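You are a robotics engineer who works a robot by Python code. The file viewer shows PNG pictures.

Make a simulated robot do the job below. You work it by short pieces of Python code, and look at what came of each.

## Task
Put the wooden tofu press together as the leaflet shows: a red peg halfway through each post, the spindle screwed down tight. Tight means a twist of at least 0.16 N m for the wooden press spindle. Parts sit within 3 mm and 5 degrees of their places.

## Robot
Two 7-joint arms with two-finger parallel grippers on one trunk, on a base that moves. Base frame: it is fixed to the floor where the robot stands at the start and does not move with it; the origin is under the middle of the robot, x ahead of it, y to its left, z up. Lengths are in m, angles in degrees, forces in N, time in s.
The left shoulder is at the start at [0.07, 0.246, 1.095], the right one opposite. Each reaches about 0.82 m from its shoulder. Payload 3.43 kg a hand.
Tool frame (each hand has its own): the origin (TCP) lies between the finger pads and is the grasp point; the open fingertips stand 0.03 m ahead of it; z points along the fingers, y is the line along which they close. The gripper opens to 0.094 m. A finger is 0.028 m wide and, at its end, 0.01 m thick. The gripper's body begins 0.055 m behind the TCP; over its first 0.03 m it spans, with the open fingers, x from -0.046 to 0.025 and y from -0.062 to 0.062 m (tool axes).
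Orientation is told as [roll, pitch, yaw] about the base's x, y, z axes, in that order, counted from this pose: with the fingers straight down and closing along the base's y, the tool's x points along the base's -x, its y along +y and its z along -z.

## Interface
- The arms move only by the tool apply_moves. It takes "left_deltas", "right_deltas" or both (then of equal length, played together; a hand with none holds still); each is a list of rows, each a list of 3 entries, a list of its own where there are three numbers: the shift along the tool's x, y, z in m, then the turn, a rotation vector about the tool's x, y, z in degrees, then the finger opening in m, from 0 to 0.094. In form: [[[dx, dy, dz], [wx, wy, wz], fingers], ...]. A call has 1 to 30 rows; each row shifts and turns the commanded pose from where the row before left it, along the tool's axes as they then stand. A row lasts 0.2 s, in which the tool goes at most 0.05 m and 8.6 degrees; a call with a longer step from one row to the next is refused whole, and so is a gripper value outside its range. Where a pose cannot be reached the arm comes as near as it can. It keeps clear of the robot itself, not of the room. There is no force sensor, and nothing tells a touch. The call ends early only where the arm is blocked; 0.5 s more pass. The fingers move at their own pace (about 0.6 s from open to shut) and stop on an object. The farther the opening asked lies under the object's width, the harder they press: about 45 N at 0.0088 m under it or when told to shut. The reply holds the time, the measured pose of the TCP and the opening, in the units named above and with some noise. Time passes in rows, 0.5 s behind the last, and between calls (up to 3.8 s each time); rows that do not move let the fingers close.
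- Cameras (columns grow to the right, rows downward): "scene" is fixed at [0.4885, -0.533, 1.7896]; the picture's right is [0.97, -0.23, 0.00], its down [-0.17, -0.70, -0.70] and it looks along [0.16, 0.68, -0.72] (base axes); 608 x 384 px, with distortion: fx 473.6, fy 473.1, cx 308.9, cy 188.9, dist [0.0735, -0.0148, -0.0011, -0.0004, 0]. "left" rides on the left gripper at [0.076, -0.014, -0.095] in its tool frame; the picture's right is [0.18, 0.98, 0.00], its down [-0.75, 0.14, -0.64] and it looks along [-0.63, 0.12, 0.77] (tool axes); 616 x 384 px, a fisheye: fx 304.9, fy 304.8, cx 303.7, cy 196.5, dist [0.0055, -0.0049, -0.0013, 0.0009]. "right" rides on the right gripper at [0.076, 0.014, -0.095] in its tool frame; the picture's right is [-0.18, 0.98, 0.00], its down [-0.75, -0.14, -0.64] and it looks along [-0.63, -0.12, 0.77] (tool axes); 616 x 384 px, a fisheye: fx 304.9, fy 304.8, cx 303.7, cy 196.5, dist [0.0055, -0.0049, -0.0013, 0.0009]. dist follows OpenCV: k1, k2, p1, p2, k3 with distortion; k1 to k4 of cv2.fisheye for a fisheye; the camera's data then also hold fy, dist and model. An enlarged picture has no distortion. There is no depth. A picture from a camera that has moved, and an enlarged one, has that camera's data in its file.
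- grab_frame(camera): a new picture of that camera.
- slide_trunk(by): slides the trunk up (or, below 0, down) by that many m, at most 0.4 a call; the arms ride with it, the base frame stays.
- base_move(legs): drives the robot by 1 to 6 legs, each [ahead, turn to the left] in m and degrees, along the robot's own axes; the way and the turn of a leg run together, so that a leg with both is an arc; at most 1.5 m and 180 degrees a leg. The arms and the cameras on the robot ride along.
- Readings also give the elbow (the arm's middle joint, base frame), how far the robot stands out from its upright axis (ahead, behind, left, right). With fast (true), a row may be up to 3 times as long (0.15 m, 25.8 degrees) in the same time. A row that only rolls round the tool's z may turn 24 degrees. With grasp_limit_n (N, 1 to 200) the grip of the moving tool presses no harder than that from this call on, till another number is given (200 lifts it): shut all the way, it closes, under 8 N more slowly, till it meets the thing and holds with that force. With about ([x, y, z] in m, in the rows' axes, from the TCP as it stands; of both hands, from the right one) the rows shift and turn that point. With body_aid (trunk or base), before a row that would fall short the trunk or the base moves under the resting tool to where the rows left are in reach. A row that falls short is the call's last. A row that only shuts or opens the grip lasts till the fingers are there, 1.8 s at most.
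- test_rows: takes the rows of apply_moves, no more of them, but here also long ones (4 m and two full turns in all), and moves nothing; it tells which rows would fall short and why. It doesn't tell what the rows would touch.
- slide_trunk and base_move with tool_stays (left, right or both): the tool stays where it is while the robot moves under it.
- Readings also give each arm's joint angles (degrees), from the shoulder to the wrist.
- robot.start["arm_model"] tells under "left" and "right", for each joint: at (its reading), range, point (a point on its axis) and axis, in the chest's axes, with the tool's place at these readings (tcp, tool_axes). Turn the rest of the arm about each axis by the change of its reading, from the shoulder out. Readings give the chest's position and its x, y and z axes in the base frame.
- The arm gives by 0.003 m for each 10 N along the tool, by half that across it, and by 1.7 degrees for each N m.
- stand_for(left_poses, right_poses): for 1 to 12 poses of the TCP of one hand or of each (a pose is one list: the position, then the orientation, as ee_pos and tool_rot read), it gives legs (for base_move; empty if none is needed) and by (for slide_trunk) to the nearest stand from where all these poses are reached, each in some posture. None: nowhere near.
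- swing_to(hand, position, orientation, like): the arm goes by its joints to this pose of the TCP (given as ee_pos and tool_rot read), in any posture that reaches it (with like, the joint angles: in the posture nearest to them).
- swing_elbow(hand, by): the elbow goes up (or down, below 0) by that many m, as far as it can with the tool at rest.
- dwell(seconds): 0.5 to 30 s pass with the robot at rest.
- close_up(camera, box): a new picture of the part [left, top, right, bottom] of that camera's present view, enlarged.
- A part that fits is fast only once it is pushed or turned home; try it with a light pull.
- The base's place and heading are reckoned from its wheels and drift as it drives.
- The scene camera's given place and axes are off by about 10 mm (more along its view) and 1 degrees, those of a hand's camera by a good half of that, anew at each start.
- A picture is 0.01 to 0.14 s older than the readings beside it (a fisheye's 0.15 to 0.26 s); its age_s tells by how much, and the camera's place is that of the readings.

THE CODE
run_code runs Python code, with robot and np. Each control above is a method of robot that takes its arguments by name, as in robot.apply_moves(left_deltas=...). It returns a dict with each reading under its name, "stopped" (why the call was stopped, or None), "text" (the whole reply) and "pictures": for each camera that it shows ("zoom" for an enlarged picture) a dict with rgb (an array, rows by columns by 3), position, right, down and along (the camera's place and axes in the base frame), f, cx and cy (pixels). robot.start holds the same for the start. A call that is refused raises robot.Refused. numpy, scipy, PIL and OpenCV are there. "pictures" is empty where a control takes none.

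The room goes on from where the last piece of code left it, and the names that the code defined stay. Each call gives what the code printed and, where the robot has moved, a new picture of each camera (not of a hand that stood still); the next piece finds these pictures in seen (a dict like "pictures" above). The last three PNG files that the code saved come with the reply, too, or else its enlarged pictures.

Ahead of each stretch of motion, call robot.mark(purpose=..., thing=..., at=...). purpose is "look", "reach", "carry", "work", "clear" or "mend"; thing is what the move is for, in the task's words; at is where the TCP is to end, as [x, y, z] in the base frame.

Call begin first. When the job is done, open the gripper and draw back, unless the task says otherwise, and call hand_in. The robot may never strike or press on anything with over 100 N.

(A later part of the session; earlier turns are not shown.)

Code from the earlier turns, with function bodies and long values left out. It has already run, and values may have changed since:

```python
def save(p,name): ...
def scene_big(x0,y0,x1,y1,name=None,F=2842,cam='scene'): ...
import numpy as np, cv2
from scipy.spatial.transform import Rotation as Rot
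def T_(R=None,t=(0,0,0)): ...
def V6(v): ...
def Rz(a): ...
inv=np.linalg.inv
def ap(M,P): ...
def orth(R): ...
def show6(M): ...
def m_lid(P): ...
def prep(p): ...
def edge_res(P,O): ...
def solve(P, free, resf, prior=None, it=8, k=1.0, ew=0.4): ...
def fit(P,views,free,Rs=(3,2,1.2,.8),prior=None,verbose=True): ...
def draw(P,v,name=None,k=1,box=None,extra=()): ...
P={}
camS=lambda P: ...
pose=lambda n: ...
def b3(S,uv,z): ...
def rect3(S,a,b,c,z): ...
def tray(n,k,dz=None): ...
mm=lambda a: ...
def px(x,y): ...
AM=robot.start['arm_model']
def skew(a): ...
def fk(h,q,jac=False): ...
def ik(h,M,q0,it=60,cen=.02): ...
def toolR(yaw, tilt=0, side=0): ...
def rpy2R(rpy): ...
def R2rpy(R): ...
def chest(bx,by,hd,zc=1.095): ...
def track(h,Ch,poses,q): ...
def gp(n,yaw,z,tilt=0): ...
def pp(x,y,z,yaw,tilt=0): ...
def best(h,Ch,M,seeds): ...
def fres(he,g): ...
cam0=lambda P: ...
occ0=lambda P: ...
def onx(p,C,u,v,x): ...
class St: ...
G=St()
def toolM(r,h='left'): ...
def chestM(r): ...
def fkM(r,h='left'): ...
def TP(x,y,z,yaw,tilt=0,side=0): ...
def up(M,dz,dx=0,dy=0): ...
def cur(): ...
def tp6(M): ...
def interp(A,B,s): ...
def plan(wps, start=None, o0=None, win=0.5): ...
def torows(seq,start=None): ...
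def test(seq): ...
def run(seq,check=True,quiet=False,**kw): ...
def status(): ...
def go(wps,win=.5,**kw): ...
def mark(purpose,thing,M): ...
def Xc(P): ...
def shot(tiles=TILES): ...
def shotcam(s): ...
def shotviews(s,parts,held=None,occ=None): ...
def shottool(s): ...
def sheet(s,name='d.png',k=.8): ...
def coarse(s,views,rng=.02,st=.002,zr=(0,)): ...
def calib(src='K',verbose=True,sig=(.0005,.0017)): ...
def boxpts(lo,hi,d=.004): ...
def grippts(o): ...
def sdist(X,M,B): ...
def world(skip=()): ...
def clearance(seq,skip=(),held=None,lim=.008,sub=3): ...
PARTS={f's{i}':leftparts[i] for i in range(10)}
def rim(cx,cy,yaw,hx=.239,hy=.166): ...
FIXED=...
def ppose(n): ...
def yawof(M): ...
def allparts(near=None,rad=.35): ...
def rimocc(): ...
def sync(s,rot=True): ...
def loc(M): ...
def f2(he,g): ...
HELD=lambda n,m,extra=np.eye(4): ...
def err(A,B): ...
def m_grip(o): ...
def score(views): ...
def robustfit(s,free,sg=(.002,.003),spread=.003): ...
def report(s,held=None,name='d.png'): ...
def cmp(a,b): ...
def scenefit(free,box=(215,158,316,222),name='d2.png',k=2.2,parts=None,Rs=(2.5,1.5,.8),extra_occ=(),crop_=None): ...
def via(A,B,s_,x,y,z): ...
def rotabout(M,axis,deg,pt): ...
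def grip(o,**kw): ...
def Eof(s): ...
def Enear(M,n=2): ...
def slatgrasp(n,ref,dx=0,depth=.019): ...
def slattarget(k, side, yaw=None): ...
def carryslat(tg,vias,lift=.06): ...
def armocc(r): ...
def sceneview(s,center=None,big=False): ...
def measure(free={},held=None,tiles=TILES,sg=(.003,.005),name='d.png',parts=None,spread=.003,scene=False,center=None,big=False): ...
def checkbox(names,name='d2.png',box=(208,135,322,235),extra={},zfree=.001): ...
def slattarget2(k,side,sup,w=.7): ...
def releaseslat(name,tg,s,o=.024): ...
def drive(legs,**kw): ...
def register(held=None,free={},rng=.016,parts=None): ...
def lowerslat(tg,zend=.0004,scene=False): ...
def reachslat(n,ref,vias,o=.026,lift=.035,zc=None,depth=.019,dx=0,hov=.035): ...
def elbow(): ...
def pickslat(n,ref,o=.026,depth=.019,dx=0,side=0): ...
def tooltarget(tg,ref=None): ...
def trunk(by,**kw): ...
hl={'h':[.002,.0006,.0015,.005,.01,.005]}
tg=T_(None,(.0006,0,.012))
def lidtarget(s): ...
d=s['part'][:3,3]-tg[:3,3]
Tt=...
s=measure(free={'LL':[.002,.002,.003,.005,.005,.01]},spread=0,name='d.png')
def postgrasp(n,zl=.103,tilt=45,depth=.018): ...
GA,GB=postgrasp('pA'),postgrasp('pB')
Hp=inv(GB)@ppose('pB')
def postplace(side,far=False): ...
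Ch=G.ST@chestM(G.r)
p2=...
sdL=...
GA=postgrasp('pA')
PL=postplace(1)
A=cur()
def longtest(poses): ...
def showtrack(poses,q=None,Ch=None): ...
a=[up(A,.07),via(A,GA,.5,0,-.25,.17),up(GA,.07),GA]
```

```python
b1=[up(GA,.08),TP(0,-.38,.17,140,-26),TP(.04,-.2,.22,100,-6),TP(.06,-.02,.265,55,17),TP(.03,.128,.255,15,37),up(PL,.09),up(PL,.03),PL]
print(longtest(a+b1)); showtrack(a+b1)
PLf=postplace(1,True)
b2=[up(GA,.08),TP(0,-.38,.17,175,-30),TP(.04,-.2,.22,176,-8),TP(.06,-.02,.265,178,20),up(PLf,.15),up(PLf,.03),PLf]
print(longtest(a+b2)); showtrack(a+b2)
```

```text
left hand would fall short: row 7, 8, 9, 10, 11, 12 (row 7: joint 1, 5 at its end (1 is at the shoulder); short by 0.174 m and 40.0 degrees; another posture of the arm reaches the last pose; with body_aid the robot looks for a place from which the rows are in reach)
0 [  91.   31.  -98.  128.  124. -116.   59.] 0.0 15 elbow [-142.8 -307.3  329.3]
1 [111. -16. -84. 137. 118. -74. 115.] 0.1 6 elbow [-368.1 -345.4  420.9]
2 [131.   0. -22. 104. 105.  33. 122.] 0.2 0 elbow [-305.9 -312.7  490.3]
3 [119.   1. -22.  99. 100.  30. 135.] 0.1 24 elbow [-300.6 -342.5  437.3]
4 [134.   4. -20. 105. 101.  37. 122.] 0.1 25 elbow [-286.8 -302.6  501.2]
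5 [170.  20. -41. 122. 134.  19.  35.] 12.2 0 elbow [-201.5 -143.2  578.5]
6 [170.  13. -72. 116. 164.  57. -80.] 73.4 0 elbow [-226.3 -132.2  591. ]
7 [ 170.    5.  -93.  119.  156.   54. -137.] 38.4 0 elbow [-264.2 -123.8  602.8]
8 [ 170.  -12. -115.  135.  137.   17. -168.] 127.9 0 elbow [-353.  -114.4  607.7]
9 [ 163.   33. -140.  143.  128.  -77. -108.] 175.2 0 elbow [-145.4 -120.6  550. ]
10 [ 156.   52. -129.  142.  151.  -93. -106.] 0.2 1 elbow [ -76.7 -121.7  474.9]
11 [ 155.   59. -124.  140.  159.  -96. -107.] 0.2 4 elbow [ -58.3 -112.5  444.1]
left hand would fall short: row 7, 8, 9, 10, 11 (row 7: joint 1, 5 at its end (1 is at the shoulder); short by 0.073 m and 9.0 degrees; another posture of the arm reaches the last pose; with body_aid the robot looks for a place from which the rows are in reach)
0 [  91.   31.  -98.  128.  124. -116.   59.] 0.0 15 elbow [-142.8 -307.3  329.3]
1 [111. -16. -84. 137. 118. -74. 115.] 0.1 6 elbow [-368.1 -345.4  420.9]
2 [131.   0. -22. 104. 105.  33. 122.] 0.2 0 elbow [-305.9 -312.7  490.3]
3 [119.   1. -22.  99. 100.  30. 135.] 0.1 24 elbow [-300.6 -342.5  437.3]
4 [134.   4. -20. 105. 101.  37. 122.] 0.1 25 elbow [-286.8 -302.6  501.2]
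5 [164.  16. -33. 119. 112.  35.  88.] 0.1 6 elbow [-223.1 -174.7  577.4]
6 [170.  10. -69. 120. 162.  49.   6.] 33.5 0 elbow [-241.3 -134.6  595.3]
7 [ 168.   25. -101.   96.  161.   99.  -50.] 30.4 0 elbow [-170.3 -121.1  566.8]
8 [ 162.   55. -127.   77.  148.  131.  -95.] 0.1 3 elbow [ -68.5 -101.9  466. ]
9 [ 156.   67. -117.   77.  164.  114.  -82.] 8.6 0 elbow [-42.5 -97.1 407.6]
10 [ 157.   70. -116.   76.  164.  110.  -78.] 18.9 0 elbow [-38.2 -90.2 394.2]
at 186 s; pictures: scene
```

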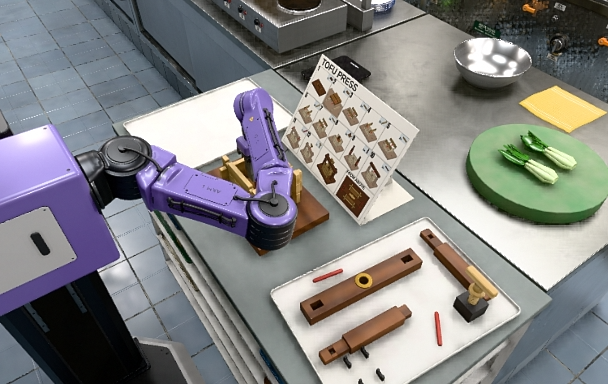

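```python
rng_=np.random.default_rng(0)
def enum(M,Ch,n=60):
    rg=np.array(AM['left']['range']); out=[]
    for i in range(n):
        q0=rng_.uniform(rg[:,0],rg[:,1]); q0[0]=rng_.uniform(60,170); q0[1]=rng_.uniform(-20,110); q0[3]=100
        q,e,mg=ik('left',inv(Ch)@M,q0,40,cen=.0)
        if e<1e-3 and mg>1:
            el=ap(Ch,fk('left',q,True)[2][3])
            if el[2]>.2: out.append((q.round(0),mm(el).round(0),round(mg)))
    out.sort(key=lambda o:(o[0][5]>0,o[0][2])); last=None
    for o in out:
        if last is None or np.abs(o[0]-last).max()>22: print('  ',*o); last=o[0]
Ch=G.ST@chestM(G.r)
for n,M in (('GA',GA),('PL',PL),('PLf',PLf),('PRf',postplace(-1,True))): print(n); enum(M,Ch,120)
C3=chest(-.551,-.31,-90,1.174)
for n,M in (('GB',GB),('PL',PL),('PR',postplace(-1))): print('stand3',n); enum(M,C3,120)
```

```text
GA
   [105. -21. -44.  99.  15. -14. -97.] [-403. -351.  370.] 2
   [109. -17. -38.  99. -15. -15. -71.] [-382. -352.  390.] 6
   [115.  -8. -29.  99. -49. -21. -42.] [-343. -350.  418.] 15
   [123.  16. -10.  99. -78. -47. -21.] [-230. -322.  448.] 39
   [122.  47.  14.  99. -91. -79. -18.] [-110. -260.  404.] 45
   [106.  65.  42.  99. -99. -98. -20.] [ -65. -216.  339.] 45
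   [  79.   71.   76.   99. -104. -108.  -22.] [ -54. -192.  290.] 45
   [  48.   70.  113.   99. -109. -116.  -25.] [ -56. -174.  246.] 34
   [  29.   65.  136.   99. -114. -121.  -29.] [ -64. -161.  210.] 11
   [109. -16. -38.  99. 156.  15. 102.] [-381. -352.  391.] 7
   [116.  -6. -28.  99. 116.  23. 129.] [-336. -349.  422.] 17
   [121.   6. -18.  99.  92.  36. 136.] [-278. -337.  443.] 29
   [125.  26.  -3.  99.  67.  57. 130.] [-188. -305.  444.] 42
   [119.  53.  21.  99.  37.  85. 112.] [ -92. -246.  386.] 45
   [104.  66.  45.  99.  20.  99.  99.] [ -63. -213.  333.] 45
   [ 84.  70.  70.  99.   9. 107.  90.] [ -55. -195.  297.] 45
   [ 61.  71.  97.  99.  -0. 113.  82.] [ -54. -181.  265.] 45
PL
   [ 169.   52. -133.  140.  151.  -87. -117.] [-78. -84. 483.] 1
   [  63.   56.  -51.  140. -155. -135.  -54.] [ -66. -194.  239.] 4
   [ 162.   56. -129.  140.  -80.   92.   14.] [ -67. -101.  464.] 4
   [121.  65. -97. 140. -79. 112.  18.] [ -44. -155.  374.] 4
   [ 90.  63. -71. 140. -78. 123.  21.] [ -47. -179.  311.] 4
   [ 53.  50. -45. 140. -73. 140.  29.] [ -83. -196.  202.] 4
   [ -4. 132.  43. 140. -79.  81.  11.] [-92. -66. 502.] 4
   [-41. 117.  69. 140. -80. 104.  16.] [ -49. -137.  410.] 4
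PLf
   [ 145.   72. -109.   76.   66. -113.  171.] [ -36. -103.  380.] 1
   [ 119.   73.  -94.   76.   79. -118.  168.] [ -33. -121.  350.] 4
   [  91.   72.  -77.   76.   93. -126.  167.] [ -34. -133.  316.] 5
   [  46.  135.   55.   76.    6. -114. -149.] [-100.   74.  440.] 12
   [ 18. 122.  52.  76. 144. 106. -58.] [-62. -15. 442.] 20
   [ 46. 135.  55.  76. 112. 114. -44.] [-100.   73.  440.] 12
   [ 61. 142.  61.  76.  89. 125. -41.] [-125.  120.  411.] 5
PRf
   [  90.   36.  -77.   88.  126. -150. -155.] [-122. -290.  314.] 14
   [ 112.   41.  -74.   88.   92. -126. -164.] [-106. -262.  389.] 8
   [ 138.   46.  -74.   88.   65. -110. -159.] [ -89. -201.  448.] 13
   [ 110.   41.  -74.   88.   94. -127. -164.] [-107. -266.  382.] 8
   [  94.  131.   76.   88.   -4. -141.  -76.] [-83.  92. 304.] 16
   [  67.  127.   81.   88.   -2. -121.  -98.] [-73.  68. 375.] 20
   [  16.  126.   95.   88.   20. -104. -130.] [-69. -35. 462.] 21
   [106. 133.  75.  88.  47. 157. -14.] [-89.  93. 266.] 7
   [ 91. 130.  76.  88.  70. 139.  -4.] [-81.  91. 311.] 17
   [ 62. 127.  82.  88.  99. 119.  -2.] [-72.  61. 387.] 20
   [ 28. 126.  92.  88. 127. 106. -11.] [-68.  -6. 449.] 21
stand3 GB
   [158.  88. -88.  36.  95. -95.  84.] [ -15. -373.  304.] 12
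   [132.  88. -65.  36.  98. -96.  84.] [ -15. -376.  303.] 34
   [107.  87. -43.  36. 103. -98.  84.] [ -15. -380.  302.] 34
   [  54.   76.  -29.   36.  149. -113.   92.] [ -21. -412.  269.] 15
   [ 66.  97.  25.  36.  71. -89.  85.] [ -16. -348.  309.] 34
   [ 91. 106.  32.  36.  35. -83.  91.] [ -23. -313.  298.] 34
   [ 28.  93.  48.  36.  89. -93.  84.] [ -15. -367.  306.] 34
   [118. 118.  53.  36. -15. -88. 107.] [ -39. -286.  252.] 29
   [ 140.  124.   71.   36.  -48. -100.  118.] [ -50. -296.  211.] 23
   [-61.  92. 127.  36. 100. -97.  84.] [ -15. -378.  302.] 5
   [ 160.   88.  -90.   36. -142.   95. -153.] [ -15. -373.  304.] 10
   [ 136.   88.  -68.   36. -140.   96. -154.] [ -15. -376.  304.] 18
   [  43.   70.  -36.   36.  -90.  120. -163.] [ -27. -418.  248.] 9
   [  54.   95.   30.   36. -154.   91. -149.] [ -15. -357.  309.] 10
   [ 107.  114.   43.   36.  136.   84. -128.] [ -32. -292.  274.] 28
   [ 119.  118.   53.   36.  113.   88. -124.] [ -39. -286.  252.] 29
   [  20.   92.   55.   36. -146.   94. -152.] [ -15. -368.  306.] 18
   [ 121.  119.   55.   36.  109.   89. -124.] [ -40. -285.  248.] 28
   [ 142.  125.   73.   36.   65.  102. -125.] [ -51. -299.  207.] 22
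stand3 PL
   [ 131.  134. -140.   74. -144. -134.  -44.] [-110. -202.  202.] 7
   [  86.  126.  -68.   74.  160. -111.  -79.] [ -87. -186.  328.] 4
   [ 71. 132. -44.  74. 141. -99. -89.] [-104. -174.  371.] 15
   [ 131.  134. -141.   74.  -62.  134.   37.] [-111. -202.  201.] 6
   [ 117.  127. -116.   74.  -76.  128.   32.] [ -89. -200.  248.] 20
   [ 90. 125. -75.  74. -89. 114.  29.] [ -85. -189.  317.] 22
   [ 73. 131. -47.  74. -99. 101.  30.] [-102. -176.  367.] 16
   [  61.  145.  -20.   74. -112.   83.   35.] [-146. -155.  418.] 2
stand3 PR
   [ 167.   68. -141.  134.  -87.  106.   11.] [ -29. -378.  417.] 3
   [ 143.   75. -121.  134.  -86.  116.   12.] [ -19. -399.  374.] 10
   [118.  77. -98. 134. -86. 122.  12.] [ -16. -410.  345.] 10
   [ 88.  76. -71. 134. -85. 128.  13.] [ -17. -421.  313.] 10
   [ 56.  70. -43. 134. -84. 138.  14.] [ -26. -434.  261.] 10
   [ -9. 114.  36. 134. -87. 103.  11.] [ -33. -372.  428.] 10
at 186 s; pictures: none, as the robot has not moved
```

```python
import inspect, time
import types
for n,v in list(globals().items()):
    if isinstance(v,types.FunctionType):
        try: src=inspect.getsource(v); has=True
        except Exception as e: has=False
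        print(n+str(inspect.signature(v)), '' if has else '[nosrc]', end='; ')
print()
for k,v in AM['left'].items(): print(k,np.round(np.array(v,float),3).tolist() if not isinstance(v,str) else v)
print(G.r['text'])
```

```text
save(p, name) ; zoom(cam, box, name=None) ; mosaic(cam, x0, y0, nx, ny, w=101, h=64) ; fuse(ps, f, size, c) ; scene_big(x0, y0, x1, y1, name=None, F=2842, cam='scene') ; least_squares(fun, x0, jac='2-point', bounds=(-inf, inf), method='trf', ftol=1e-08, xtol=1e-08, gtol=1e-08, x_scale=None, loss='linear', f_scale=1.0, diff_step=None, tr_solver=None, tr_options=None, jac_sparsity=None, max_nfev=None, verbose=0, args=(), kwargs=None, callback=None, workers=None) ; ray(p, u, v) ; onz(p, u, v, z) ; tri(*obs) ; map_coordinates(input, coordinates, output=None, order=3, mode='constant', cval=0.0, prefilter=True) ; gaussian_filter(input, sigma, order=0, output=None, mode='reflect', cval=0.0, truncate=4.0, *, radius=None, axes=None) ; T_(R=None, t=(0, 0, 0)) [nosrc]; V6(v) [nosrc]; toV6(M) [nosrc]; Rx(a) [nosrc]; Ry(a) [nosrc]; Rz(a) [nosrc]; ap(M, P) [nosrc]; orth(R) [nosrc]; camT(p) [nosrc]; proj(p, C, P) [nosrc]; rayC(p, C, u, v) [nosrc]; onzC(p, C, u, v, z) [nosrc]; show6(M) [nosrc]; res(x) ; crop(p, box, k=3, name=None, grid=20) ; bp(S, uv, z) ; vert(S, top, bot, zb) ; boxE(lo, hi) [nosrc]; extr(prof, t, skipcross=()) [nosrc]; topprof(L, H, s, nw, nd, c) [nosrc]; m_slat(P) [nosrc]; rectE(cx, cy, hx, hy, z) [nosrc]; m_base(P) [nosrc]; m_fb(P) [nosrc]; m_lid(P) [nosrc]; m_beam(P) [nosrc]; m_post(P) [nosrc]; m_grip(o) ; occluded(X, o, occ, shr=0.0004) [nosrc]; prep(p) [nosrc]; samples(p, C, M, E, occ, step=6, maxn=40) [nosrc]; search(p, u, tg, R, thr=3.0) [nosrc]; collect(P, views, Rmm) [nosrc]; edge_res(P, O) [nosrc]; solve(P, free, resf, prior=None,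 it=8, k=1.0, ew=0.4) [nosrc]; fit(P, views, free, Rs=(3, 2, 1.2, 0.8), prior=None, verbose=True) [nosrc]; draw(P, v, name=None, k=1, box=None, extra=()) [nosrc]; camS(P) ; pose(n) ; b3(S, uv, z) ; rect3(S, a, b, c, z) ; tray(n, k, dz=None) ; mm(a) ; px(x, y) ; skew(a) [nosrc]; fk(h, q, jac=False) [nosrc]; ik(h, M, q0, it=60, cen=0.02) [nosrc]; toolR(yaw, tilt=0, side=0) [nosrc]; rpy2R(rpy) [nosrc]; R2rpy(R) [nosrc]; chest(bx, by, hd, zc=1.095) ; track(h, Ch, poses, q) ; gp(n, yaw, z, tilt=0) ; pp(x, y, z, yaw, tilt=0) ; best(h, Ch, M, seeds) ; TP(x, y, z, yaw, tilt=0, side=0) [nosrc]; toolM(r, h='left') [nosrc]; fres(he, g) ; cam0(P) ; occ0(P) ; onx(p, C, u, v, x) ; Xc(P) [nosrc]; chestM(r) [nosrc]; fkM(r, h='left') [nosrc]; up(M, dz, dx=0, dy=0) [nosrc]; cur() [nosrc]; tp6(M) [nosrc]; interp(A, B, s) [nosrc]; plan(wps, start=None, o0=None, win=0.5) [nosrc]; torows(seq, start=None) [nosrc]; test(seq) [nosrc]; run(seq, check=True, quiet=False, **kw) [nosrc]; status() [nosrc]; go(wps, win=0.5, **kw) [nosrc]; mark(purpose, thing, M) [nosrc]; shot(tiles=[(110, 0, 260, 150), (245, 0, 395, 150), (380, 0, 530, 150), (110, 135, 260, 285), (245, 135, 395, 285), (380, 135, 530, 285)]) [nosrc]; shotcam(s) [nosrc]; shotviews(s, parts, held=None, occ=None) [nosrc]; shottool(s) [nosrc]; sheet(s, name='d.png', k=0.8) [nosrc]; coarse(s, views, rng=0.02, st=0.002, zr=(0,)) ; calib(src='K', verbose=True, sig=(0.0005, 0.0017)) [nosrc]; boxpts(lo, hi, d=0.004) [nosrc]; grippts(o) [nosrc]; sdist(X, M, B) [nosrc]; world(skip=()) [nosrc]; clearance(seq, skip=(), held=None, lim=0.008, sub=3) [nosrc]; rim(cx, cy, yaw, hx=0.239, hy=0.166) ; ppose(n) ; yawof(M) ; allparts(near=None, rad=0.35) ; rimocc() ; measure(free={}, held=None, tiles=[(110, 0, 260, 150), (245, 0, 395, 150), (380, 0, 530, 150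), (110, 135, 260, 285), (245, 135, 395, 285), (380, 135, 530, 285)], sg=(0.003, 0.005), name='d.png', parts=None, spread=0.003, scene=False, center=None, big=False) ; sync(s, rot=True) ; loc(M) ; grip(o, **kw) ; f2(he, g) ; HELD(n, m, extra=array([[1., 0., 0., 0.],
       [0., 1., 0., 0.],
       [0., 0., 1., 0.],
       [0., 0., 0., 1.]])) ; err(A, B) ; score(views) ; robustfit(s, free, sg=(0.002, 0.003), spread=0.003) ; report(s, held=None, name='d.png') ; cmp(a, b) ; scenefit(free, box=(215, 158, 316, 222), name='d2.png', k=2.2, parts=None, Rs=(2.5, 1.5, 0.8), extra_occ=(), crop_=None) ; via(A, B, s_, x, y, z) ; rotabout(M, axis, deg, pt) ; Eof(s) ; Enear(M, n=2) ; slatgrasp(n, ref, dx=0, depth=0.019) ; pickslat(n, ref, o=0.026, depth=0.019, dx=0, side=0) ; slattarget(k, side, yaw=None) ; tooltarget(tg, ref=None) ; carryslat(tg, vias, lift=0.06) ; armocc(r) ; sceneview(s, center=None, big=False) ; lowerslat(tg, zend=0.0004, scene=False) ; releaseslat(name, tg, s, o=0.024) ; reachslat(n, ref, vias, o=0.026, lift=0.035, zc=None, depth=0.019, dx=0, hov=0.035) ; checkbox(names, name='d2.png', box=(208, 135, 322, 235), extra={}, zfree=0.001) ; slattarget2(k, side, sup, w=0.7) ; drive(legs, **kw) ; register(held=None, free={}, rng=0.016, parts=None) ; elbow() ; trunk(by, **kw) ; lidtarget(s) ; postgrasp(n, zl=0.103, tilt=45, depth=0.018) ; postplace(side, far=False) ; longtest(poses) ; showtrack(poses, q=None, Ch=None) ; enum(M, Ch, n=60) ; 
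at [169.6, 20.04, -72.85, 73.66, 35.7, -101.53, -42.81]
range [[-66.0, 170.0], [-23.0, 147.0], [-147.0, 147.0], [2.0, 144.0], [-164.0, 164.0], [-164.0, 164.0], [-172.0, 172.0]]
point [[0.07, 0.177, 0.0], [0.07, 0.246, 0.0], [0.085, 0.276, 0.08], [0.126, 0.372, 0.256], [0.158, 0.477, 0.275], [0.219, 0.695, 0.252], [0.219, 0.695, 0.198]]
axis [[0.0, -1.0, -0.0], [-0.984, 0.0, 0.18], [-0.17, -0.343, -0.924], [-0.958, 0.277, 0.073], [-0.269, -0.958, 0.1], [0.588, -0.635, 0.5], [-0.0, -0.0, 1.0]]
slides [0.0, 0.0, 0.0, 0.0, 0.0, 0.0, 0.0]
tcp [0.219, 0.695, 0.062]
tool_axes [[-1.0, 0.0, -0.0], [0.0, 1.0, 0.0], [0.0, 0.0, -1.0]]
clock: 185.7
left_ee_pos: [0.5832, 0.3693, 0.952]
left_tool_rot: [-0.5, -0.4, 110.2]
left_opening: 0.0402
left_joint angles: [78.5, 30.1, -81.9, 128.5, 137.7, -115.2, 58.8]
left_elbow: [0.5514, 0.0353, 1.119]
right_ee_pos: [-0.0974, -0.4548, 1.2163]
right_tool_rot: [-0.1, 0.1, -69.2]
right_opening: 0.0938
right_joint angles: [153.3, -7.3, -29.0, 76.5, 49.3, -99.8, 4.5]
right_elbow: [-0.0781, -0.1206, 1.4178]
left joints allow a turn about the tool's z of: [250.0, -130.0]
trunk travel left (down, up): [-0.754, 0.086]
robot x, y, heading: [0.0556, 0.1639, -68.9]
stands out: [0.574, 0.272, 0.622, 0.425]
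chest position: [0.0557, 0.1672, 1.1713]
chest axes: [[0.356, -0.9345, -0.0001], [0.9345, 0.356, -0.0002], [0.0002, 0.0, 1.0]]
at 186 s; pictures: none, as the robot has not moved
```

```python
p=robot.grab_frame(camera='scene')['pictures']['scene']
save(cv2.resize(p['rgb'],None,fx=2,fy=2,interpolation=cv2.INTER_CUBIC),'a.png')
S=scene_big(180,100,480,290,'b.png',F=2000)
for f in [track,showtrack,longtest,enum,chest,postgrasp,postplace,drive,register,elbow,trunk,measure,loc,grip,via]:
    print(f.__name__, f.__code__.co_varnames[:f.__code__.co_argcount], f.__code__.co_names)
```

```text
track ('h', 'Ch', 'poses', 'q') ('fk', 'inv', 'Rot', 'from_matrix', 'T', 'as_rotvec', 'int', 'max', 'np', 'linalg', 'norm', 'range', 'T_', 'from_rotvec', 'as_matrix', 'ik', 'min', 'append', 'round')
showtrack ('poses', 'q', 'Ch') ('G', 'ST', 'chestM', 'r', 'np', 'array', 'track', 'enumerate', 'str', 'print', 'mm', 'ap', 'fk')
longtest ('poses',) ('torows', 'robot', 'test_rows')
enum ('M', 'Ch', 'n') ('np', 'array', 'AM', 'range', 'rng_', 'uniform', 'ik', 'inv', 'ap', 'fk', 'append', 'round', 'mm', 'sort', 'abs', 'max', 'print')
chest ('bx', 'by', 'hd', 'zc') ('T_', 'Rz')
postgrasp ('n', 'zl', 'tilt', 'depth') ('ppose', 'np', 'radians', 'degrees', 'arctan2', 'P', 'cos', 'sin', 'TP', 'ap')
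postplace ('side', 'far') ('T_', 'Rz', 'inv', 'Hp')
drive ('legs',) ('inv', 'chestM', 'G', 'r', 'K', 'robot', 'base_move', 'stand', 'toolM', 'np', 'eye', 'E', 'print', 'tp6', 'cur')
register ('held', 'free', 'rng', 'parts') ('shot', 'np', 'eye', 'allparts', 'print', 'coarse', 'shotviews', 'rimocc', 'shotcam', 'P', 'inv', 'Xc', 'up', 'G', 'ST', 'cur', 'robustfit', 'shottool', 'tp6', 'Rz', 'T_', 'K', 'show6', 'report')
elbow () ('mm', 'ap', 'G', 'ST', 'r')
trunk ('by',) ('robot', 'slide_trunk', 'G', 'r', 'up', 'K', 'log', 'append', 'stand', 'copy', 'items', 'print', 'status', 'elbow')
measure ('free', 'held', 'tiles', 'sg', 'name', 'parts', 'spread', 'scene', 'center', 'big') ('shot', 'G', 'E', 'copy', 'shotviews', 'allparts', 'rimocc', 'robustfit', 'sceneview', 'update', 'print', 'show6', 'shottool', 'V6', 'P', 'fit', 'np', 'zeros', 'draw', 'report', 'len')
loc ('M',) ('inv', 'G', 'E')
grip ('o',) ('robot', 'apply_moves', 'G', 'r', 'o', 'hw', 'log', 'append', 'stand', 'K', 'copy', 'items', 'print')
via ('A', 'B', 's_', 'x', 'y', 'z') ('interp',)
at 186 s; pictures: a.png, b.png
```

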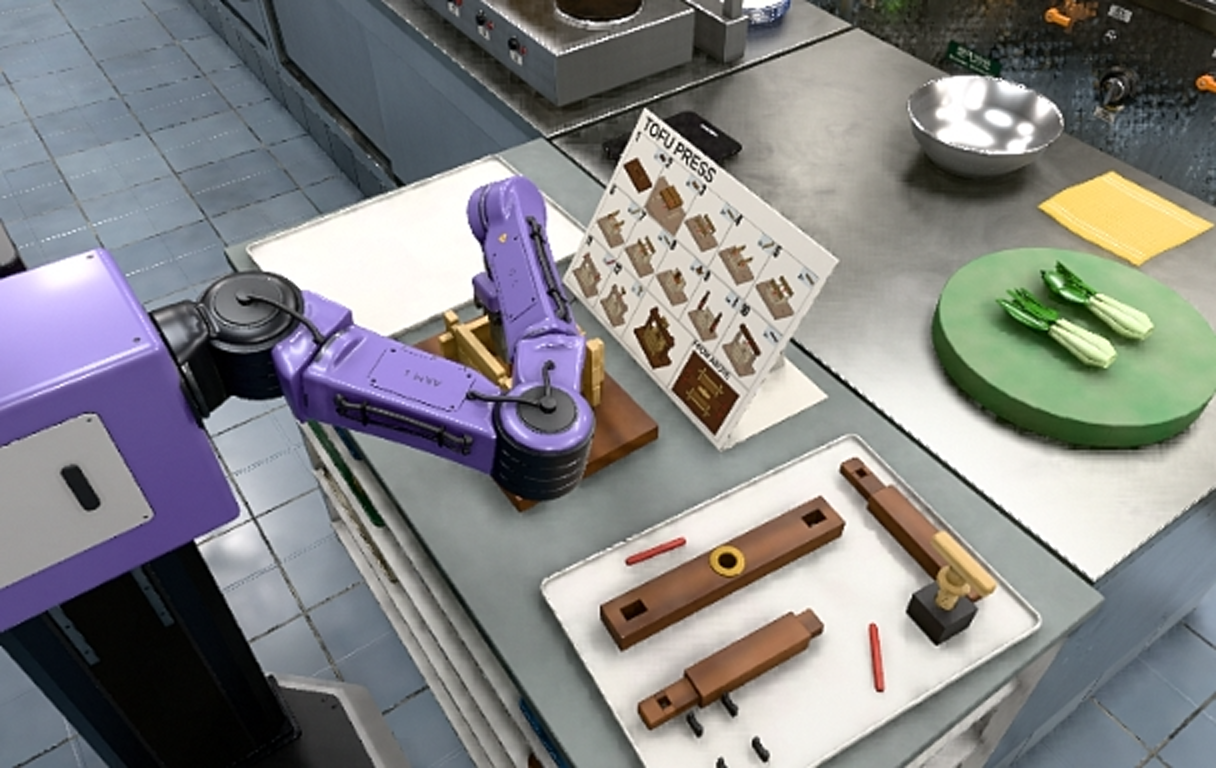

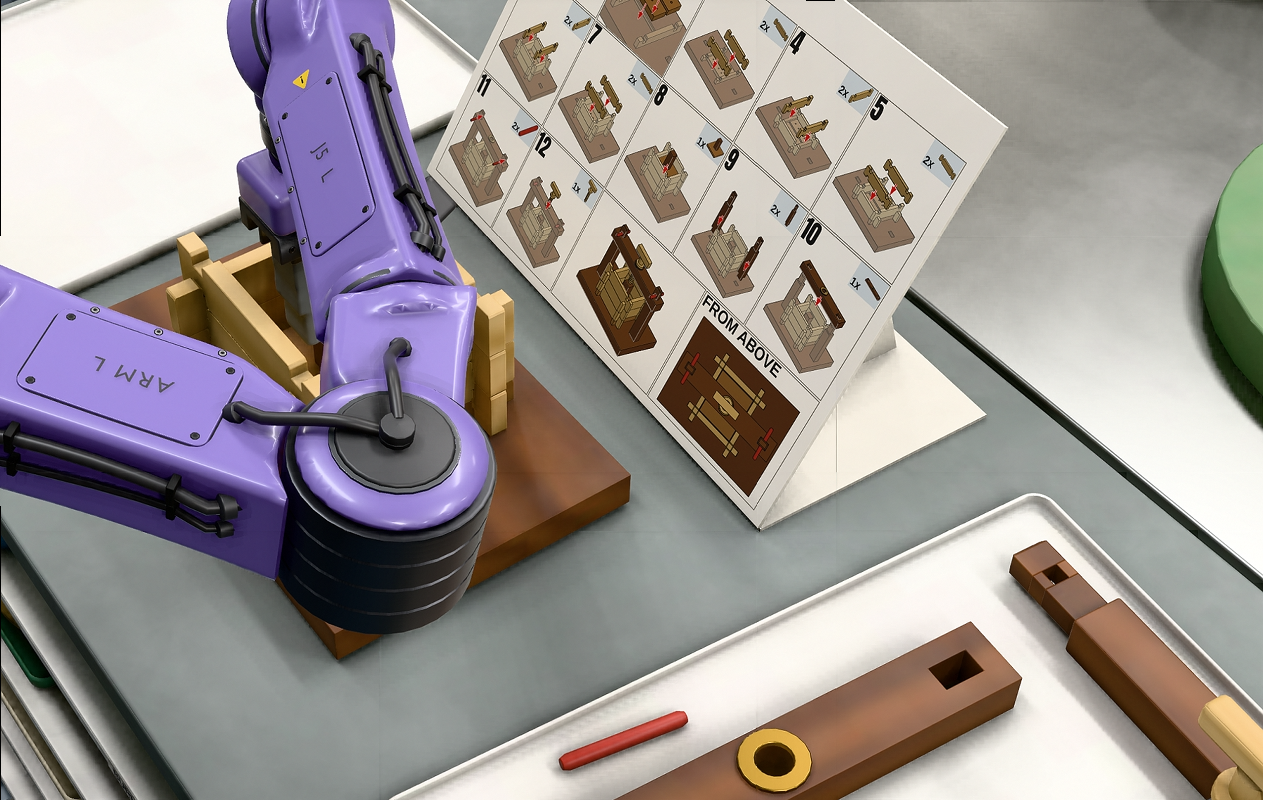

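```python
SH=np.array(AM['left']['point'][1]); RG=np.array(AM['left']['range'])
def armpts(q):
    F,J,pts=fk('left',q,True); return pts[1],pts[3],pts[5],F,J
def swivel(q):
    s,e,w,F,J=armpts(q); a=(w-s)/np.linalg.norm(w-s); u=np.array([0,0,1.]); u=u-a*(a@u); u/=np.linalg.norm(u); v=np.cross(a,u); d=e-s
    return np.degrees(np.arctan2(d@v,d@u))
prev=None
for i,(st,K,r) in enumerate(G.log):
    q=np.array(r['left_joint angles']); s,e,w,F,J=armpts(q)
    n=np.linalg.svd(J)[2][-1]; 
    if swivel(q+n*.1)<swivel(q): n=-n
    pred=''
    if prev is not None and prev[0]==st:
        q0=prev[1]; A=fk('left',q0); d=np.linalg.norm(A[:3,3]-F[:3,3])
        qq=q0.copy()
        for t in np.linspace(0,1,12)[1:]: qq=ik('left',interp(A,F,t),qq,cen=0)[0]
        pred='d=%3.0f dsw_extra=%5.1f dt=%.1f'%(d*1000,swivel(q)-swivel(qq),r['clock']-prev[2])
    print(i,st,q.round(0).astype(int).tolist(),'sw %.0f'%swivel(q),'ez %.0f'%((e-s)[2]*1000),pred)
    prev=(st,q,r['clock'])
```

```text
0 1 [152, 62, -121, 78, 83, -85, -66] sw 54 ez 108 
1 1 [151, 66, -116, 78, 82, -76, -70] sw 52 ez 89 d= 56 dsw_extra= -0.4 dt=1.6
2 1 [150, 66, -115, 79, 82, -76, -70] sw 52 ez 89 d=  0 dsw_extra= -0.0 dt=0.8
3 1 [148, 70, -117, 77, 88, -79, -73] sw 57 ez 70 d= 25 dsw_extra=  2.7 dt=2.4
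4 1 [148, 70, -118, 77, 88, -80, -72] sw 57 ez 70 d=  2 dsw_extra= -0.0 dt=0.7
5 1 [148, 70, -118, 77, 88, -80, -72] sw 57 ez 70 d=  1 dsw_extra=  0.0 dt=1.0
6 1 [122, 4, -67, 101, 80, -73, -71] sw 50 ez 144 d=506 dsw_extra=  8.5 dt=4.2
7 1 [122, 4, -66, 103, 80, -73, -72] sw 49 ez 144 d=  8 dsw_extra= -0.2 dt=1.2
8 1 [121, 5, -65, 102, 80, -71, -72] sw 49 ez 138 d= 15 dsw_extra= -0.3 dt=1.3
9 1 [121, 5, -65, 102, 80, -70, -73] sw 49 ez 138 d=  1 dsw_extra= -0.1 dt=0.5
10 1 [121, 5, -65, 102, 80, -70, -73] sw 49 ez 137 d=  2 dsw_extra= -0.0 dt=0.7
11 1 [146, 55, -131, 133, 96, -76, -77] sw 60 ez 133 d=523 dsw_extra= -0.7 dt=4.5
12 1 [147, 61, -125, 132, 103, -72, -82] sw 62 ez 107 d= 45 dsw_extra=  2.2 dt=1.8
13 1 [147, 62, -125, 132, 103, -72, -81] sw 62 ez 107 d=  0 dsw_extra=  0.0 dt=1.0
14 1 [117, -13, -69, 115, 93, -79, -72] sw 60 ez 121 d=517 dsw_extra= 13.5 dt=4.6
15 1 [114, -12, -67, 115, 96, -77, -74] sw 61 ez 109 d= 24 dsw_extra=  0.4 dt=1.5
16 1 [114, -12, -67, 115, 96, -77, -74] sw 61 ez 109 d=  0 dsw_extra= -0.0 dt=0.7
17 1 [118, -21, -64, 125, 93, -60, -79] sw 61 ez 119 d= 15 dsw_extra= -5.5 dt=1.6
18 1 [122, -15, -62, 122, 86, -54, -80] sw 54 ez 141 d= 20 dsw_extra= -6.0 dt=1.6
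19 1 [151, 77, -125, 45, 93, -96, -93] sw 62 ez 45 d=509 dsw_extra= -1.1 dt=4.6
20 1 [151, 80, -122, 43, 90, -92, -94] sw 61 ez 29 d= 35 dsw_extra= -0.1 dt=1.7
21 1 [151, 80, -122, 43, 91, -92, -94] sw 61 ez 28 d=  0 dsw_extra=  0.0 dt=0.5
22 1 [118, 7, -73, 97, 87, -82, -71] sw 57 ez 124 d=467 dsw_extra= 15.3 dt=4.0
23 1 [116, 8, -71, 97, 87, -78, -73] sw 56 ez 115 d= 21 dsw_extra= -0.6 dt=1.7
24 1 [116, 8, -71, 97, 87, -78, -73] sw 56 ez 115 d=  2 dsw_extra= -0.0 dt=0.3
25 1 [116, 8, -71, 97, 88, -78, -74] sw 57 ez 113 d=  2 dsw_extra=  0.0 dt=0.6
26 1 [141, 85, -135, 61, 117, -105, -30] sw 83 ez 17 d=549 dsw_extra=  0.3 dt=4.3
27 1 [142, 86, -130, 61, 111, -98, -33] sw 78 ez 11 d= 37 dsw_extra=  0.1 dt=1.5
28 1 [142, 86, -130, 61, 111, -98, -33] sw 78 ez 11 d=  1 dsw_extra= -0.0 dt=0.6
29 1 [108, -20, -78, 120, 104, -92, -70] sw 72 ez 84 d=589 dsw_extra= 23.0 dt=4.4
30 1 [106, -19, -76, 120, 107, -90, -72] sw 72 ez 74 d= 22 dsw_extra=  0.0 dt=1.8
31 1 [106, -19, -76, 120, 107, -89, -72] sw 72 ez 73 d=  2 dsw_extra=  0.0 dt=0.6
32 1 [114, 41, -95, 106, 101, -88, -34] sw 68 ez 85 d=365 dsw_extra= -2.1 dt=4.0
33 1 [112, 42, -89, 105, 102, -84, -36] sw 68 ez 71 d= 34 dsw_extra=  0.3 dt=1.6
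34 1 [112, 42, -89, 105, 102, -84, -36] sw 68 ez 71 d=  0 dsw_extra= -0.0 dt=0.5
35 1 [111, -7, -76, 98, 97, -91, 30] sw 66 ez 100 d=407 dsw_extra=  3.6 dt=3.6
36 1 [109, -6, -75, 98, 98, -90, 29] sw 67 ez 89 d= 21 dsw_extra=  0.2 dt=1.5
37 1 [110, -6, -74, 98, 98, -90, 29] sw 66 ez 91 d=  0 dsw_extra= -0.1 dt=0.6
38 1 [115, 51, -92, 79, 98, -92, -8] sw 67 ez 68 d=407 dsw_extra= -2.5 dt=3.6
39 1 [112, 53, -87, 79, 97, -86, -10] sw 65 ez 55 d= 38 dsw_extra= -0.8 dt=1.5
40 1 [112, 53, -86, 78, 97, -86, -10] sw 65 ez 55 d=  1 dsw_extra=  0.0 dt=0.5
41 1 [111, -5, -83, 117, 100, -91, 9] sw 69 ez 101 d=314 dsw_extra=  5.2 dt=3.2
42 1 [110, -5, -80, 117, 102, -88, 7] sw 69 ez 92 d= 23 dsw_extra= -0.6 dt=1.6
43 1 [110, -5, -80, 117, 102, -88, 7] sw 69 ez 92 d=  0 dsw_extra= -0.0 dt=0.5
44 1 [115, 47, -98, 103, 103, -90, -30] sw 70 ez 77 d=326 dsw_extra= -2.9 dt=3.3
45 1 [112, 49, -92, 103, 104, -86, -33] sw 69 ez 65 d= 35 dsw_extra=  0.4 dt=1.7
46 1 [112, 49, -92, 103, 104, -86, -33] sw 69 ez 65 d=  1 dsw_extra=  0.0 dt=0.5
47 1 [107, 3, -86, 95, 104, -100, -67] sw 73 ez 82 d=382 dsw_extra=  5.1 dt=4.2
48 1 [104, 4, -84, 96, 107, -98, -68] sw 75 ez 68 d= 25 dsw_extra=  0.7 dt=1.8
49 1 [104, 4, -84, 96, 107, -98, -68] sw 75 ez 68 d=  0 dsw_extra= -0.0 dt=0.2
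50 1 [104, 4, -84, 96, 107, -98, -68] sw 74 ez 68 d=  2 dsw_extra= -0.1 dt=0.9
51 1 [109, 30, -89, 107, 104, -90, -16] sw 71 ez 75 d=250 dsw_extra= -0.7 dt=3.8
52 1 [107, 31, -84, 107, 105, -85, -19] sw 70 ez 64 d= 35 dsw_extra= -0.9 dt=1.6
53 1 [107, 31, -84, 107, 105, -85, -19] sw 70 ez 64 d=  0 dsw_extra=  0.0 dt=0.6
54 1 [106, -21, -86, 119, 108, -102, -66] sw 77 ez 76 d=305 dsw_extra=  4.5 dt=4.2
55 1 [104, -20, -84, 120, 110, -100, -67] sw 78 ez 64 d= 22 dsw_extra=  0.2 dt=1.7
56 1 [104, -21, -84, 120, 110, -100, -67] sw 78 ez 63 d=  2 dsw_extra=  0.0 dt=0.5
57 1 [104, -21, -84, 120, 110, -99, -68] sw 78 ez 64 d=  2 dsw_extra= -0.0 dt=0.6
58 1 [108, 19, -91, 132, 108, -90, -32] sw 73 ez 80 d=281 dsw_extra= -1.5 dt=3.8
59 1 [105, 21, -84, 131, 111, -86, -35] sw 73 ez 65 d= 37 dsw_extra=  0.2 dt=1.7
60 1 [105, 21, -84, 131, 111, -85, -35] sw 73 ez 65 d=  1 dsw_extra= -0.0 dt=0.6
61 1 [113, 16, -107, 128, 99, -102, -24] sw 72 ez 112 d=129 dsw_extra= -0.2 dt=2.0
62 2 [112, 17, -103, 128, 100, -98, -26] sw 72 ez 107 
63 2 [110, 17, -99, 129, 103, -96, -29] sw 73 ez 96 d= 24 dsw_extra=  0.4 dt=1.5
64 2 [110, 17, -99, 129, 103, -96, -29] sw 73 ez 96 d=  1 dsw_extra= -0.0 dt=0.3
65 2 [110, 18, -98, 129, 102, -96, -29] sw 72 ez 96 d=  1 dsw_extra= -0.0 dt=0.6
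66 2 [129, 78, -125, 115, 116, -100, -73] sw 81 ez 37 d=315 dsw_extra= -2.9 dt=3.0
67 2 [130, 79, -120, 115, 115, -93, -76] sw 79 ez 32 d= 35 dsw_extra=  0.1 dt=1.6
68 2 [130, 79, -120, 115, 115, -93, -76] sw 79 ez 32 d=  0 dsw_extra= -0.0 dt=0.5
69 2 [114, 40, -111, 122, 103, -102, -43] sw 75 ez 92 d=224 dsw_extra=  6.6 dt=3.1
70 2 [113, 41, -107, 123, 104, -98, -46] sw 74 ez 88 d= 22 dsw_extra= -0.4 dt=1.7
71 2 [113, 41, -107, 123, 104, -98, -46] sw 74 ez 88 d=  1 dsw_extra= -0.0 dt=0.6
72 2 [111, 112, -115, 96, 138, -120, 16] sw 99 ez -35 d=357 dsw_extra= -4.9 dt=4.2
73 2 [117, 112, -118, 96, 138, -115, 14] sw 99 ez -49 d= 31 dsw_extra=  1.1 dt=1.6
74 2 [117, 112, -118, 96, 138, -115, 14] sw 99 ez -49 d=  1 dsw_extra= -0.0 dt=0.5
75 2 [101, 38, -106, 112, 119, -118, 68] sw 87 ez 48 d=455 dsw_extra= 16.3 dt=3.8
76 2 [99, 38, -102, 113, 119, -114, 66] sw 87 ez 39 d= 25 dsw_extra= -0.7 dt=1.7
77 2 [99, 38, -102, 113, 119, -115, 66] sw 86 ez 40 d=  2 dsw_extra=  0.0 dt=0.8
78 2 [99, 38, -103, 113, 119, -116, 66] sw 87 ez 41 d=  4 dsw_extra=  0.2 dt=1.6
79 2 [100, 110, -89, 91, 123, -96, 9] sw 86 ez -21 d=448 dsw_extra=  2.1 dt=3.5
80 2 [103, 111, -88, 89, 121, -91, 6] sw 84 ez -30 d= 34 dsw_extra= -0.4 dt=1.7
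81 2 [105, 111, -90, 89, 122, -92, 7] sw 85 ez -33 d=  1 dsw_extra=  1.0 dt=0.5
82 2 [91, 27, -92, 140, 124, -110, 48] sw 89 ez 7 d=398 dsw_extra= 11.4 dt=3.6
83 2 [91, 26, -88, 141, 126, -107, 47] sw 89 ez 1 d= 20 dsw_extra= -0.2 dt=1.9
84 2 [91, 26, -87, 140, 126, -107, 46] sw 89 ez 2 d=  2 dsw_extra=  0.0 dt=0.6
85 2 [94, 108, -90, 78, 123, -104, 11] sw 88 ez -8 d=383 dsw_extra=  5.0 dt=3.6
86 2 [98, 109, -88, 77, 120, -96, 8] sw 85 ez -17 d= 40 dsw_extra= -0.4 dt=1.8
87 2 [98, 109, -88, 77, 120, -96, 8] sw 85 ez -17 d=  1 dsw_extra= -0.0 dt=0.6
88 2 [97, 109, -88, 77, 120, -98, 8] sw 85 ez -15 d=  7 dsw_extra= -0.1 dt=1.2
89 2 [97, 109, -88, 77, 120, -98, 8] sw 85 ez -15 d=  1 dsw_extra= -0.0 dt=0.9
90 2 [87, 34, -103, 126, 130, -130, 66] sw 97 ez -4 d=411 dsw_extra=  8.5 dt=3.6
91 2 [82, 32, -92, 128, 134, -122, 62] sw 98 ez -32 d= 56 dsw_extra=  0.1 dt=2.1
92 2 [78, 30, -82, 128, 138, -116, 59] sw 99 ez -51 d= 46 dsw_extra=  0.1 dt=2.0
93 2 [79, 30, -82, 128, 138, -116, 59] sw 99 ez -50 d=  1 dsw_extra= -0.0 dt=0.5
94 2 [78, 30, -82, 128, 138, -115, 59] sw 99 ez -51 d=  3 dsw_extra= -0.1 dt=0.9
at 186 s; pictures: none, as the robot has not moved
```

```python
src='''
_m=AM['left']; _ax=np.array(_m['axis'],float); _ax/=np.linalg.norm(_ax,axis=1)[:,None]; _pt=np.array(_m['point'],float); _at=np.array(_m['at'],float)
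_K=np.array([skew(a) for a in _ax]); _K2=_K@_K; _tR=orth(np.array(_m['tool_axes']).T); _tp=np.array(_m['tcp'])
def bfk(q):
    N=len(q); R=np.tile(np.eye(3),(N,1,1)); t=np.zeros((N,3)); th=np.radians(q-_at); A=np.zeros((N,7,3)); Pt=np.zeros((N,7,3))
    for i in range(7):
        A[:,i]=R@_ax[i]; Pt[:,i]=R@_pt[i]+t
        Ri=np.eye(3)+np.sin(th[:,i])[:,None,None]*_K[i]+(1-np.cos(th[:,i]))[:,None,None]*_K2[i]
        R=R@Ri; t=Pt[:,i]-R@_pt[i]
    p=R@_tp+t; J=np.concatenate([np.cross(A,p[:,None]-Pt),.2*A],2).transpose(0,2,1)
    return R@_tR,p,J,Pt
def btrack(Rs,ps,q0,its=2,av=.0):
    # Rs (N,S,3,3), ps (N,S,3) in chest frame
    N,S=ps.shape[:2]; q=np.broadcast_to(q0,(N,7)).astype(float).copy(); Q=np.zeros((N,S,7)); E=np.zeros((N,S)); PT=np.zeros((N,S,7,3))
    for s in range(S):
        for k in range(its+1):
            R,p,J,Pt=bfk(q); D=Rs[:,s]@R.transpose(0,2,1)
            e=np.concatenate([ps[:,s]-p,.1*np.stack([D[:,2,1]-D[:,1,2],D[:,0,2]-D[:,2,0],D[:,1,0]-D[:,0,1]],1)],1)
            if k==its: break
            Ji=J.transpose(0,2,1)@inv(J@J.transpose(0,2,1)+2e-5*np.eye(6)); dq=np.degrees((Ji@e[...,None])[...,0])
            if av and k==0:
                z=av*(np.maximum(0,RG[:,0]+20-q)-np.maximum(0,q-RG[:,1]+20)); dq+=z-(Ji@(J@z[...,None]))[...,0]
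            dq*=np.minimum(1,20/(np.abs(dq).max(1)+1e-9))[:,None]; q=q+dq
        Q[:,s]=q; E[:,s]=np.linalg.norm(e,axis=1)+ (3-np.trace(D,axis1=1,axis2=2))*.02; PT[:,s]=Pt
    return Q,E,PT
def bsd(X,W):
    best=np.full(X.shape[:-1],9.)
    for M,B in W:
        x=ap(inv(M),X)
        for lo,hi in B:
            q=np.maximum(lo-x,x-hi); best=np.minimum(best,np.linalg.norm(np.maximum(q,0),axis=-1)+np.minimum(q.max(-1),0))
    return best
def BX(lo,hi): return (np.eye(4),np.array([[lo,hi]],float)/1000)
HANDS=np.array([(0,y,z,r) for y in (-.03,.03) for z,r in ((.016,.016),(-.015,.02))]+[(-.01,y,-.075,.038) for y in (-.032,0,.032)]+[(-.005,0,-.13,.055),(.073,-.012,-.105,.04)])
def armsph(PT):
    s,e,w=PT[...,1,:],PT[...,3,:],PT[...,5,:]; e2=PT[...,4,:]
    X=[s+(e-s)*a for a in (.4,.7)]+[e]+[e2+(w-e2)*a for a in (0,.3,.6)]+[w]
    return np.stack(X,-2),np.array([.06,.06,.075,.06,.055,.055,.06])
def bez(A,B,Vs,S):
    # Vs (N,n,6): offsets (sin modes) from the straight path
    s=np.linspace(0,1,S+1)[1:]; n=Vs.shape[1]; Bm=np.stack([np.sin(np.pi*(k+1)*s) for k in range(n)],1)
    o=np.einsum('sk,nkd->nsd',Bm,Vs); base=np.array([interp(A,B,a) for a in s])
    ps=base[None,:,:3,3]+o[...,:3]; Rs=Rot.from_rotvec(o[...,3:].reshape(-1,3)).as_matrix().reshape(len(Vs),S,3,3)@base[None,:,:3,:3]
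    return Rs,ps
def pcost(Rs,ps,A,q0,Ch,W,hs=None,mg=12,cl=.02,detail=False,av=0.):
    Ci=inv(Ch); Q,E,PT=btrack(Ci[:3,:3]@Rs,ap(Ci,ps),q0,av=av); N,S=E.shape
    m=np.minimum(Q-RG[:,0],RG[:,1]-Q); m[...,3]=np.minimum(Q[...,3]-14,RG[3,1]-Q[...,3]+4)
    Qa=np.concatenate([np.broadcast_to(q0,(N,7))[:,None],Q],1); dq=np.linalg.norm(np.diff(Qa,axis=1),axis=2)
    pa=np.concatenate([np.broadcast_to(A[:3,3],(N,1,3)),ps],1); dl=np.linalg.norm(np.diff(pa,axis=1),axis=2)
    Ra=np.concatenate([np.broadcast_to(A[:3,:3],(N,1,3,3)),Rs],1); dr=np.arccos(np.clip(((Ra[:,1:]*Ra[:,:-1]).sum((2,3))-1)/2,-1,1))
    X,r=armsph(ap(Ch,PT)); da=(bsd(X,W)-r).min(2)
    H=HANDS if hs is None else np.r_[HANDS,hs]
    X=np.einsum('nsij,kj->nski',Rs,H[:,:3])+ps[:,:,None]; dh=(bsd(X,W)-H[:,3]).min(2)
    s=np.arange(1,S+1)/S; need=cl*np.minimum(1,np.minimum(s,1-s)*6)
    c=np.sqrt(S*(dl**2).sum(1))+.1*np.sqrt(S*(dr**2).sum(1))+.002*np.sqrt(S*(dq**2).sum(1))+(np.maximum(0,mg-m)**2).sum(2).mean(1)*.02+np.maximum(0,E-.002).mean(1)*100
    c+=(np.maximum(0,.03-da)*100).mean(1)+(np.maximum(0,need-dh)*200).mean(1)+(np.maximum(0,25-np.abs(Q[...,5]))**2).mean(1)*.01*SING
    if detail: return dict(c=c[0].round(2),len=dl[0].sum().round(2),rot=np.degrees(dr[0].sum()).round(),dq=dq[0].sum().round(),m=m[0].min(0).round().astype(int).tolist(),E=E[0].max().round(4),arm=(da[0].min()*1000).round(),hand=(dh[0,3:-3].min()*1000).round(),q=Q[0,-1].round().astype(int).tolist(),j6=np.abs(Q[0,:,5]).min().round()),Q[0]
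    return c
SING=1
def opt(A,B,q0,Ch,W,hs=None,S=26,n=2,N=96,it=26,seed=0,x0=None,sg=1.,**kw):
    rg=np.random.default_rng(seed); sc=np.tile([.08,.08,.08,.5,.5,.5],(n,1))/(np.arange(n)+1)[:,None]; d=n*6
    mu=np.zeros(d) if x0 is None else (x0/sc).ravel(); C=np.eye(d)*sg**2; bx,bc=mu.copy(),1e9
    for t in range(it):
        Z=rg.multivariate_normal(mu,C,N); Z[0]=bx; Z[1]=mu
        c=pcost(*bez(A,B,Z.reshape(N,n,6)*sc,S),A,q0,Ch,W,hs,**kw); o=np.argsort(c)[:N//6]
        if c[o[0]]<bc: bc,bx=c[o[0]],Z[o[0]].copy()
        w=np.log(len(o)+.5)-np.log(np.arange(len(o))+1); w/=w.sum(); D=Z[o]-mu; C=.6*C+.4*(D.T*w)@D; mu=w@Z[o]
    V=bx.reshape(1,n,6)*sc; Rs,ps=bez(A,B,V,S); info,Q=pcost(Rs,ps,A,q0,Ch,W,hs,detail=True,**kw)
    return dict(info=info,Q=Q,V=V[0],poses=[T_(R,p) for R,p in zip(Rs[0],ps[0])],A=A,B=B)
def line(q,A,B,Ch,S=8):
    Ms=np.array([inv(Ch)@interp(A,B,s) for s in np.linspace(0,1,S+1)[1:]]); Q,E,PT=btrack(Ms[None,:,:3,:3],Ms[None,:,:3,3],q,its=3); return Q[0,-1]
def setsw(q,target):
    q=np.array(q,float); F=fk('left',q)
    for i in range(400):
        d=(target-swivel(q)+180)%360-180
        if abs(d)<.5: break
        n=np.linalg.svd(fk('left',q,True)[1])[2][-1]; g=((swivel(q+n*.1)-swivel(q)+180)%360-180)/.1
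        q=q+n*np.clip(d/g,-3,3); q=btrack(F[None,None,:3,:3],F[None,None,:3,3],q)[0][0,0]
    return q
'''
open('lib6.py','w').write(src); exec(src)
print({k:(show6(v[0]),(v[1]*1000).round().tolist() if len(v[1])<3 else len(v[1])) for k,v in FIXED.items()})
print(list(PARTS)); print(show6(Hp)); print(tp6(GA),tp6(GB),tp6(PL),tp6(PLf))
Ch2=G.ST@chestM(G.r); print(show6(Ch2))
print(bfk(np.array([G.r['left_joint angles']]))[1], fk('left',G.r['left_joint angles'])[:3,3])
```

```text
{'table': (array([0., 0., 0., 0., 0., 0.]), [[[-228.0, -660.0, -800.0], [390.0, 575.0, -25.0]]]), 'rimL': (array([ 42. , 389. ,   0. ,   0. ,   0. ,   1.5]), 4), 'rimR': (array([  74. , -456. ,    0. ,    0. ,    0. ,   -5.2]), 4), 'leaf': (array([173. , -22. , -25. ,   0. ,  32. ,  -2.3]), [[[0.0, -210.0, 0.0], [4.0, 210.0, 300.0]]]), 'holder': (array([ 204. , -568. ,    0. ,    0. ,    0. ,   -5.2]), 3)}
['Bm', 'pA', 'pB', 'B', 'F1', 'F0', 'A0', 'A1', 'B0', 'B1', 'C0', 'C1', 'D0', 'D1', 'E0', 'E1', 'LL']
[ 53.01   0.    92.65 180.    45.     0.  ]
[ -44.14 -484.05   17.93  174.73  -45.      0.  ] [ 267.04 -452.6    17.93   84.52  -45.     -0.  ] [-28.03 128.   103.    -0.    45.    -0.  ] [ 28.03 128.   103.   180.    45.     0.  ]
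[-566.41   -8.98  321.02   -0.01    0.    -89.4 ]
[[-0.002   0.5655 -0.22  ]] [-0.002   0.5655 -0.22  ]
at 186 s; pictures: none, as the robot has not moved
```

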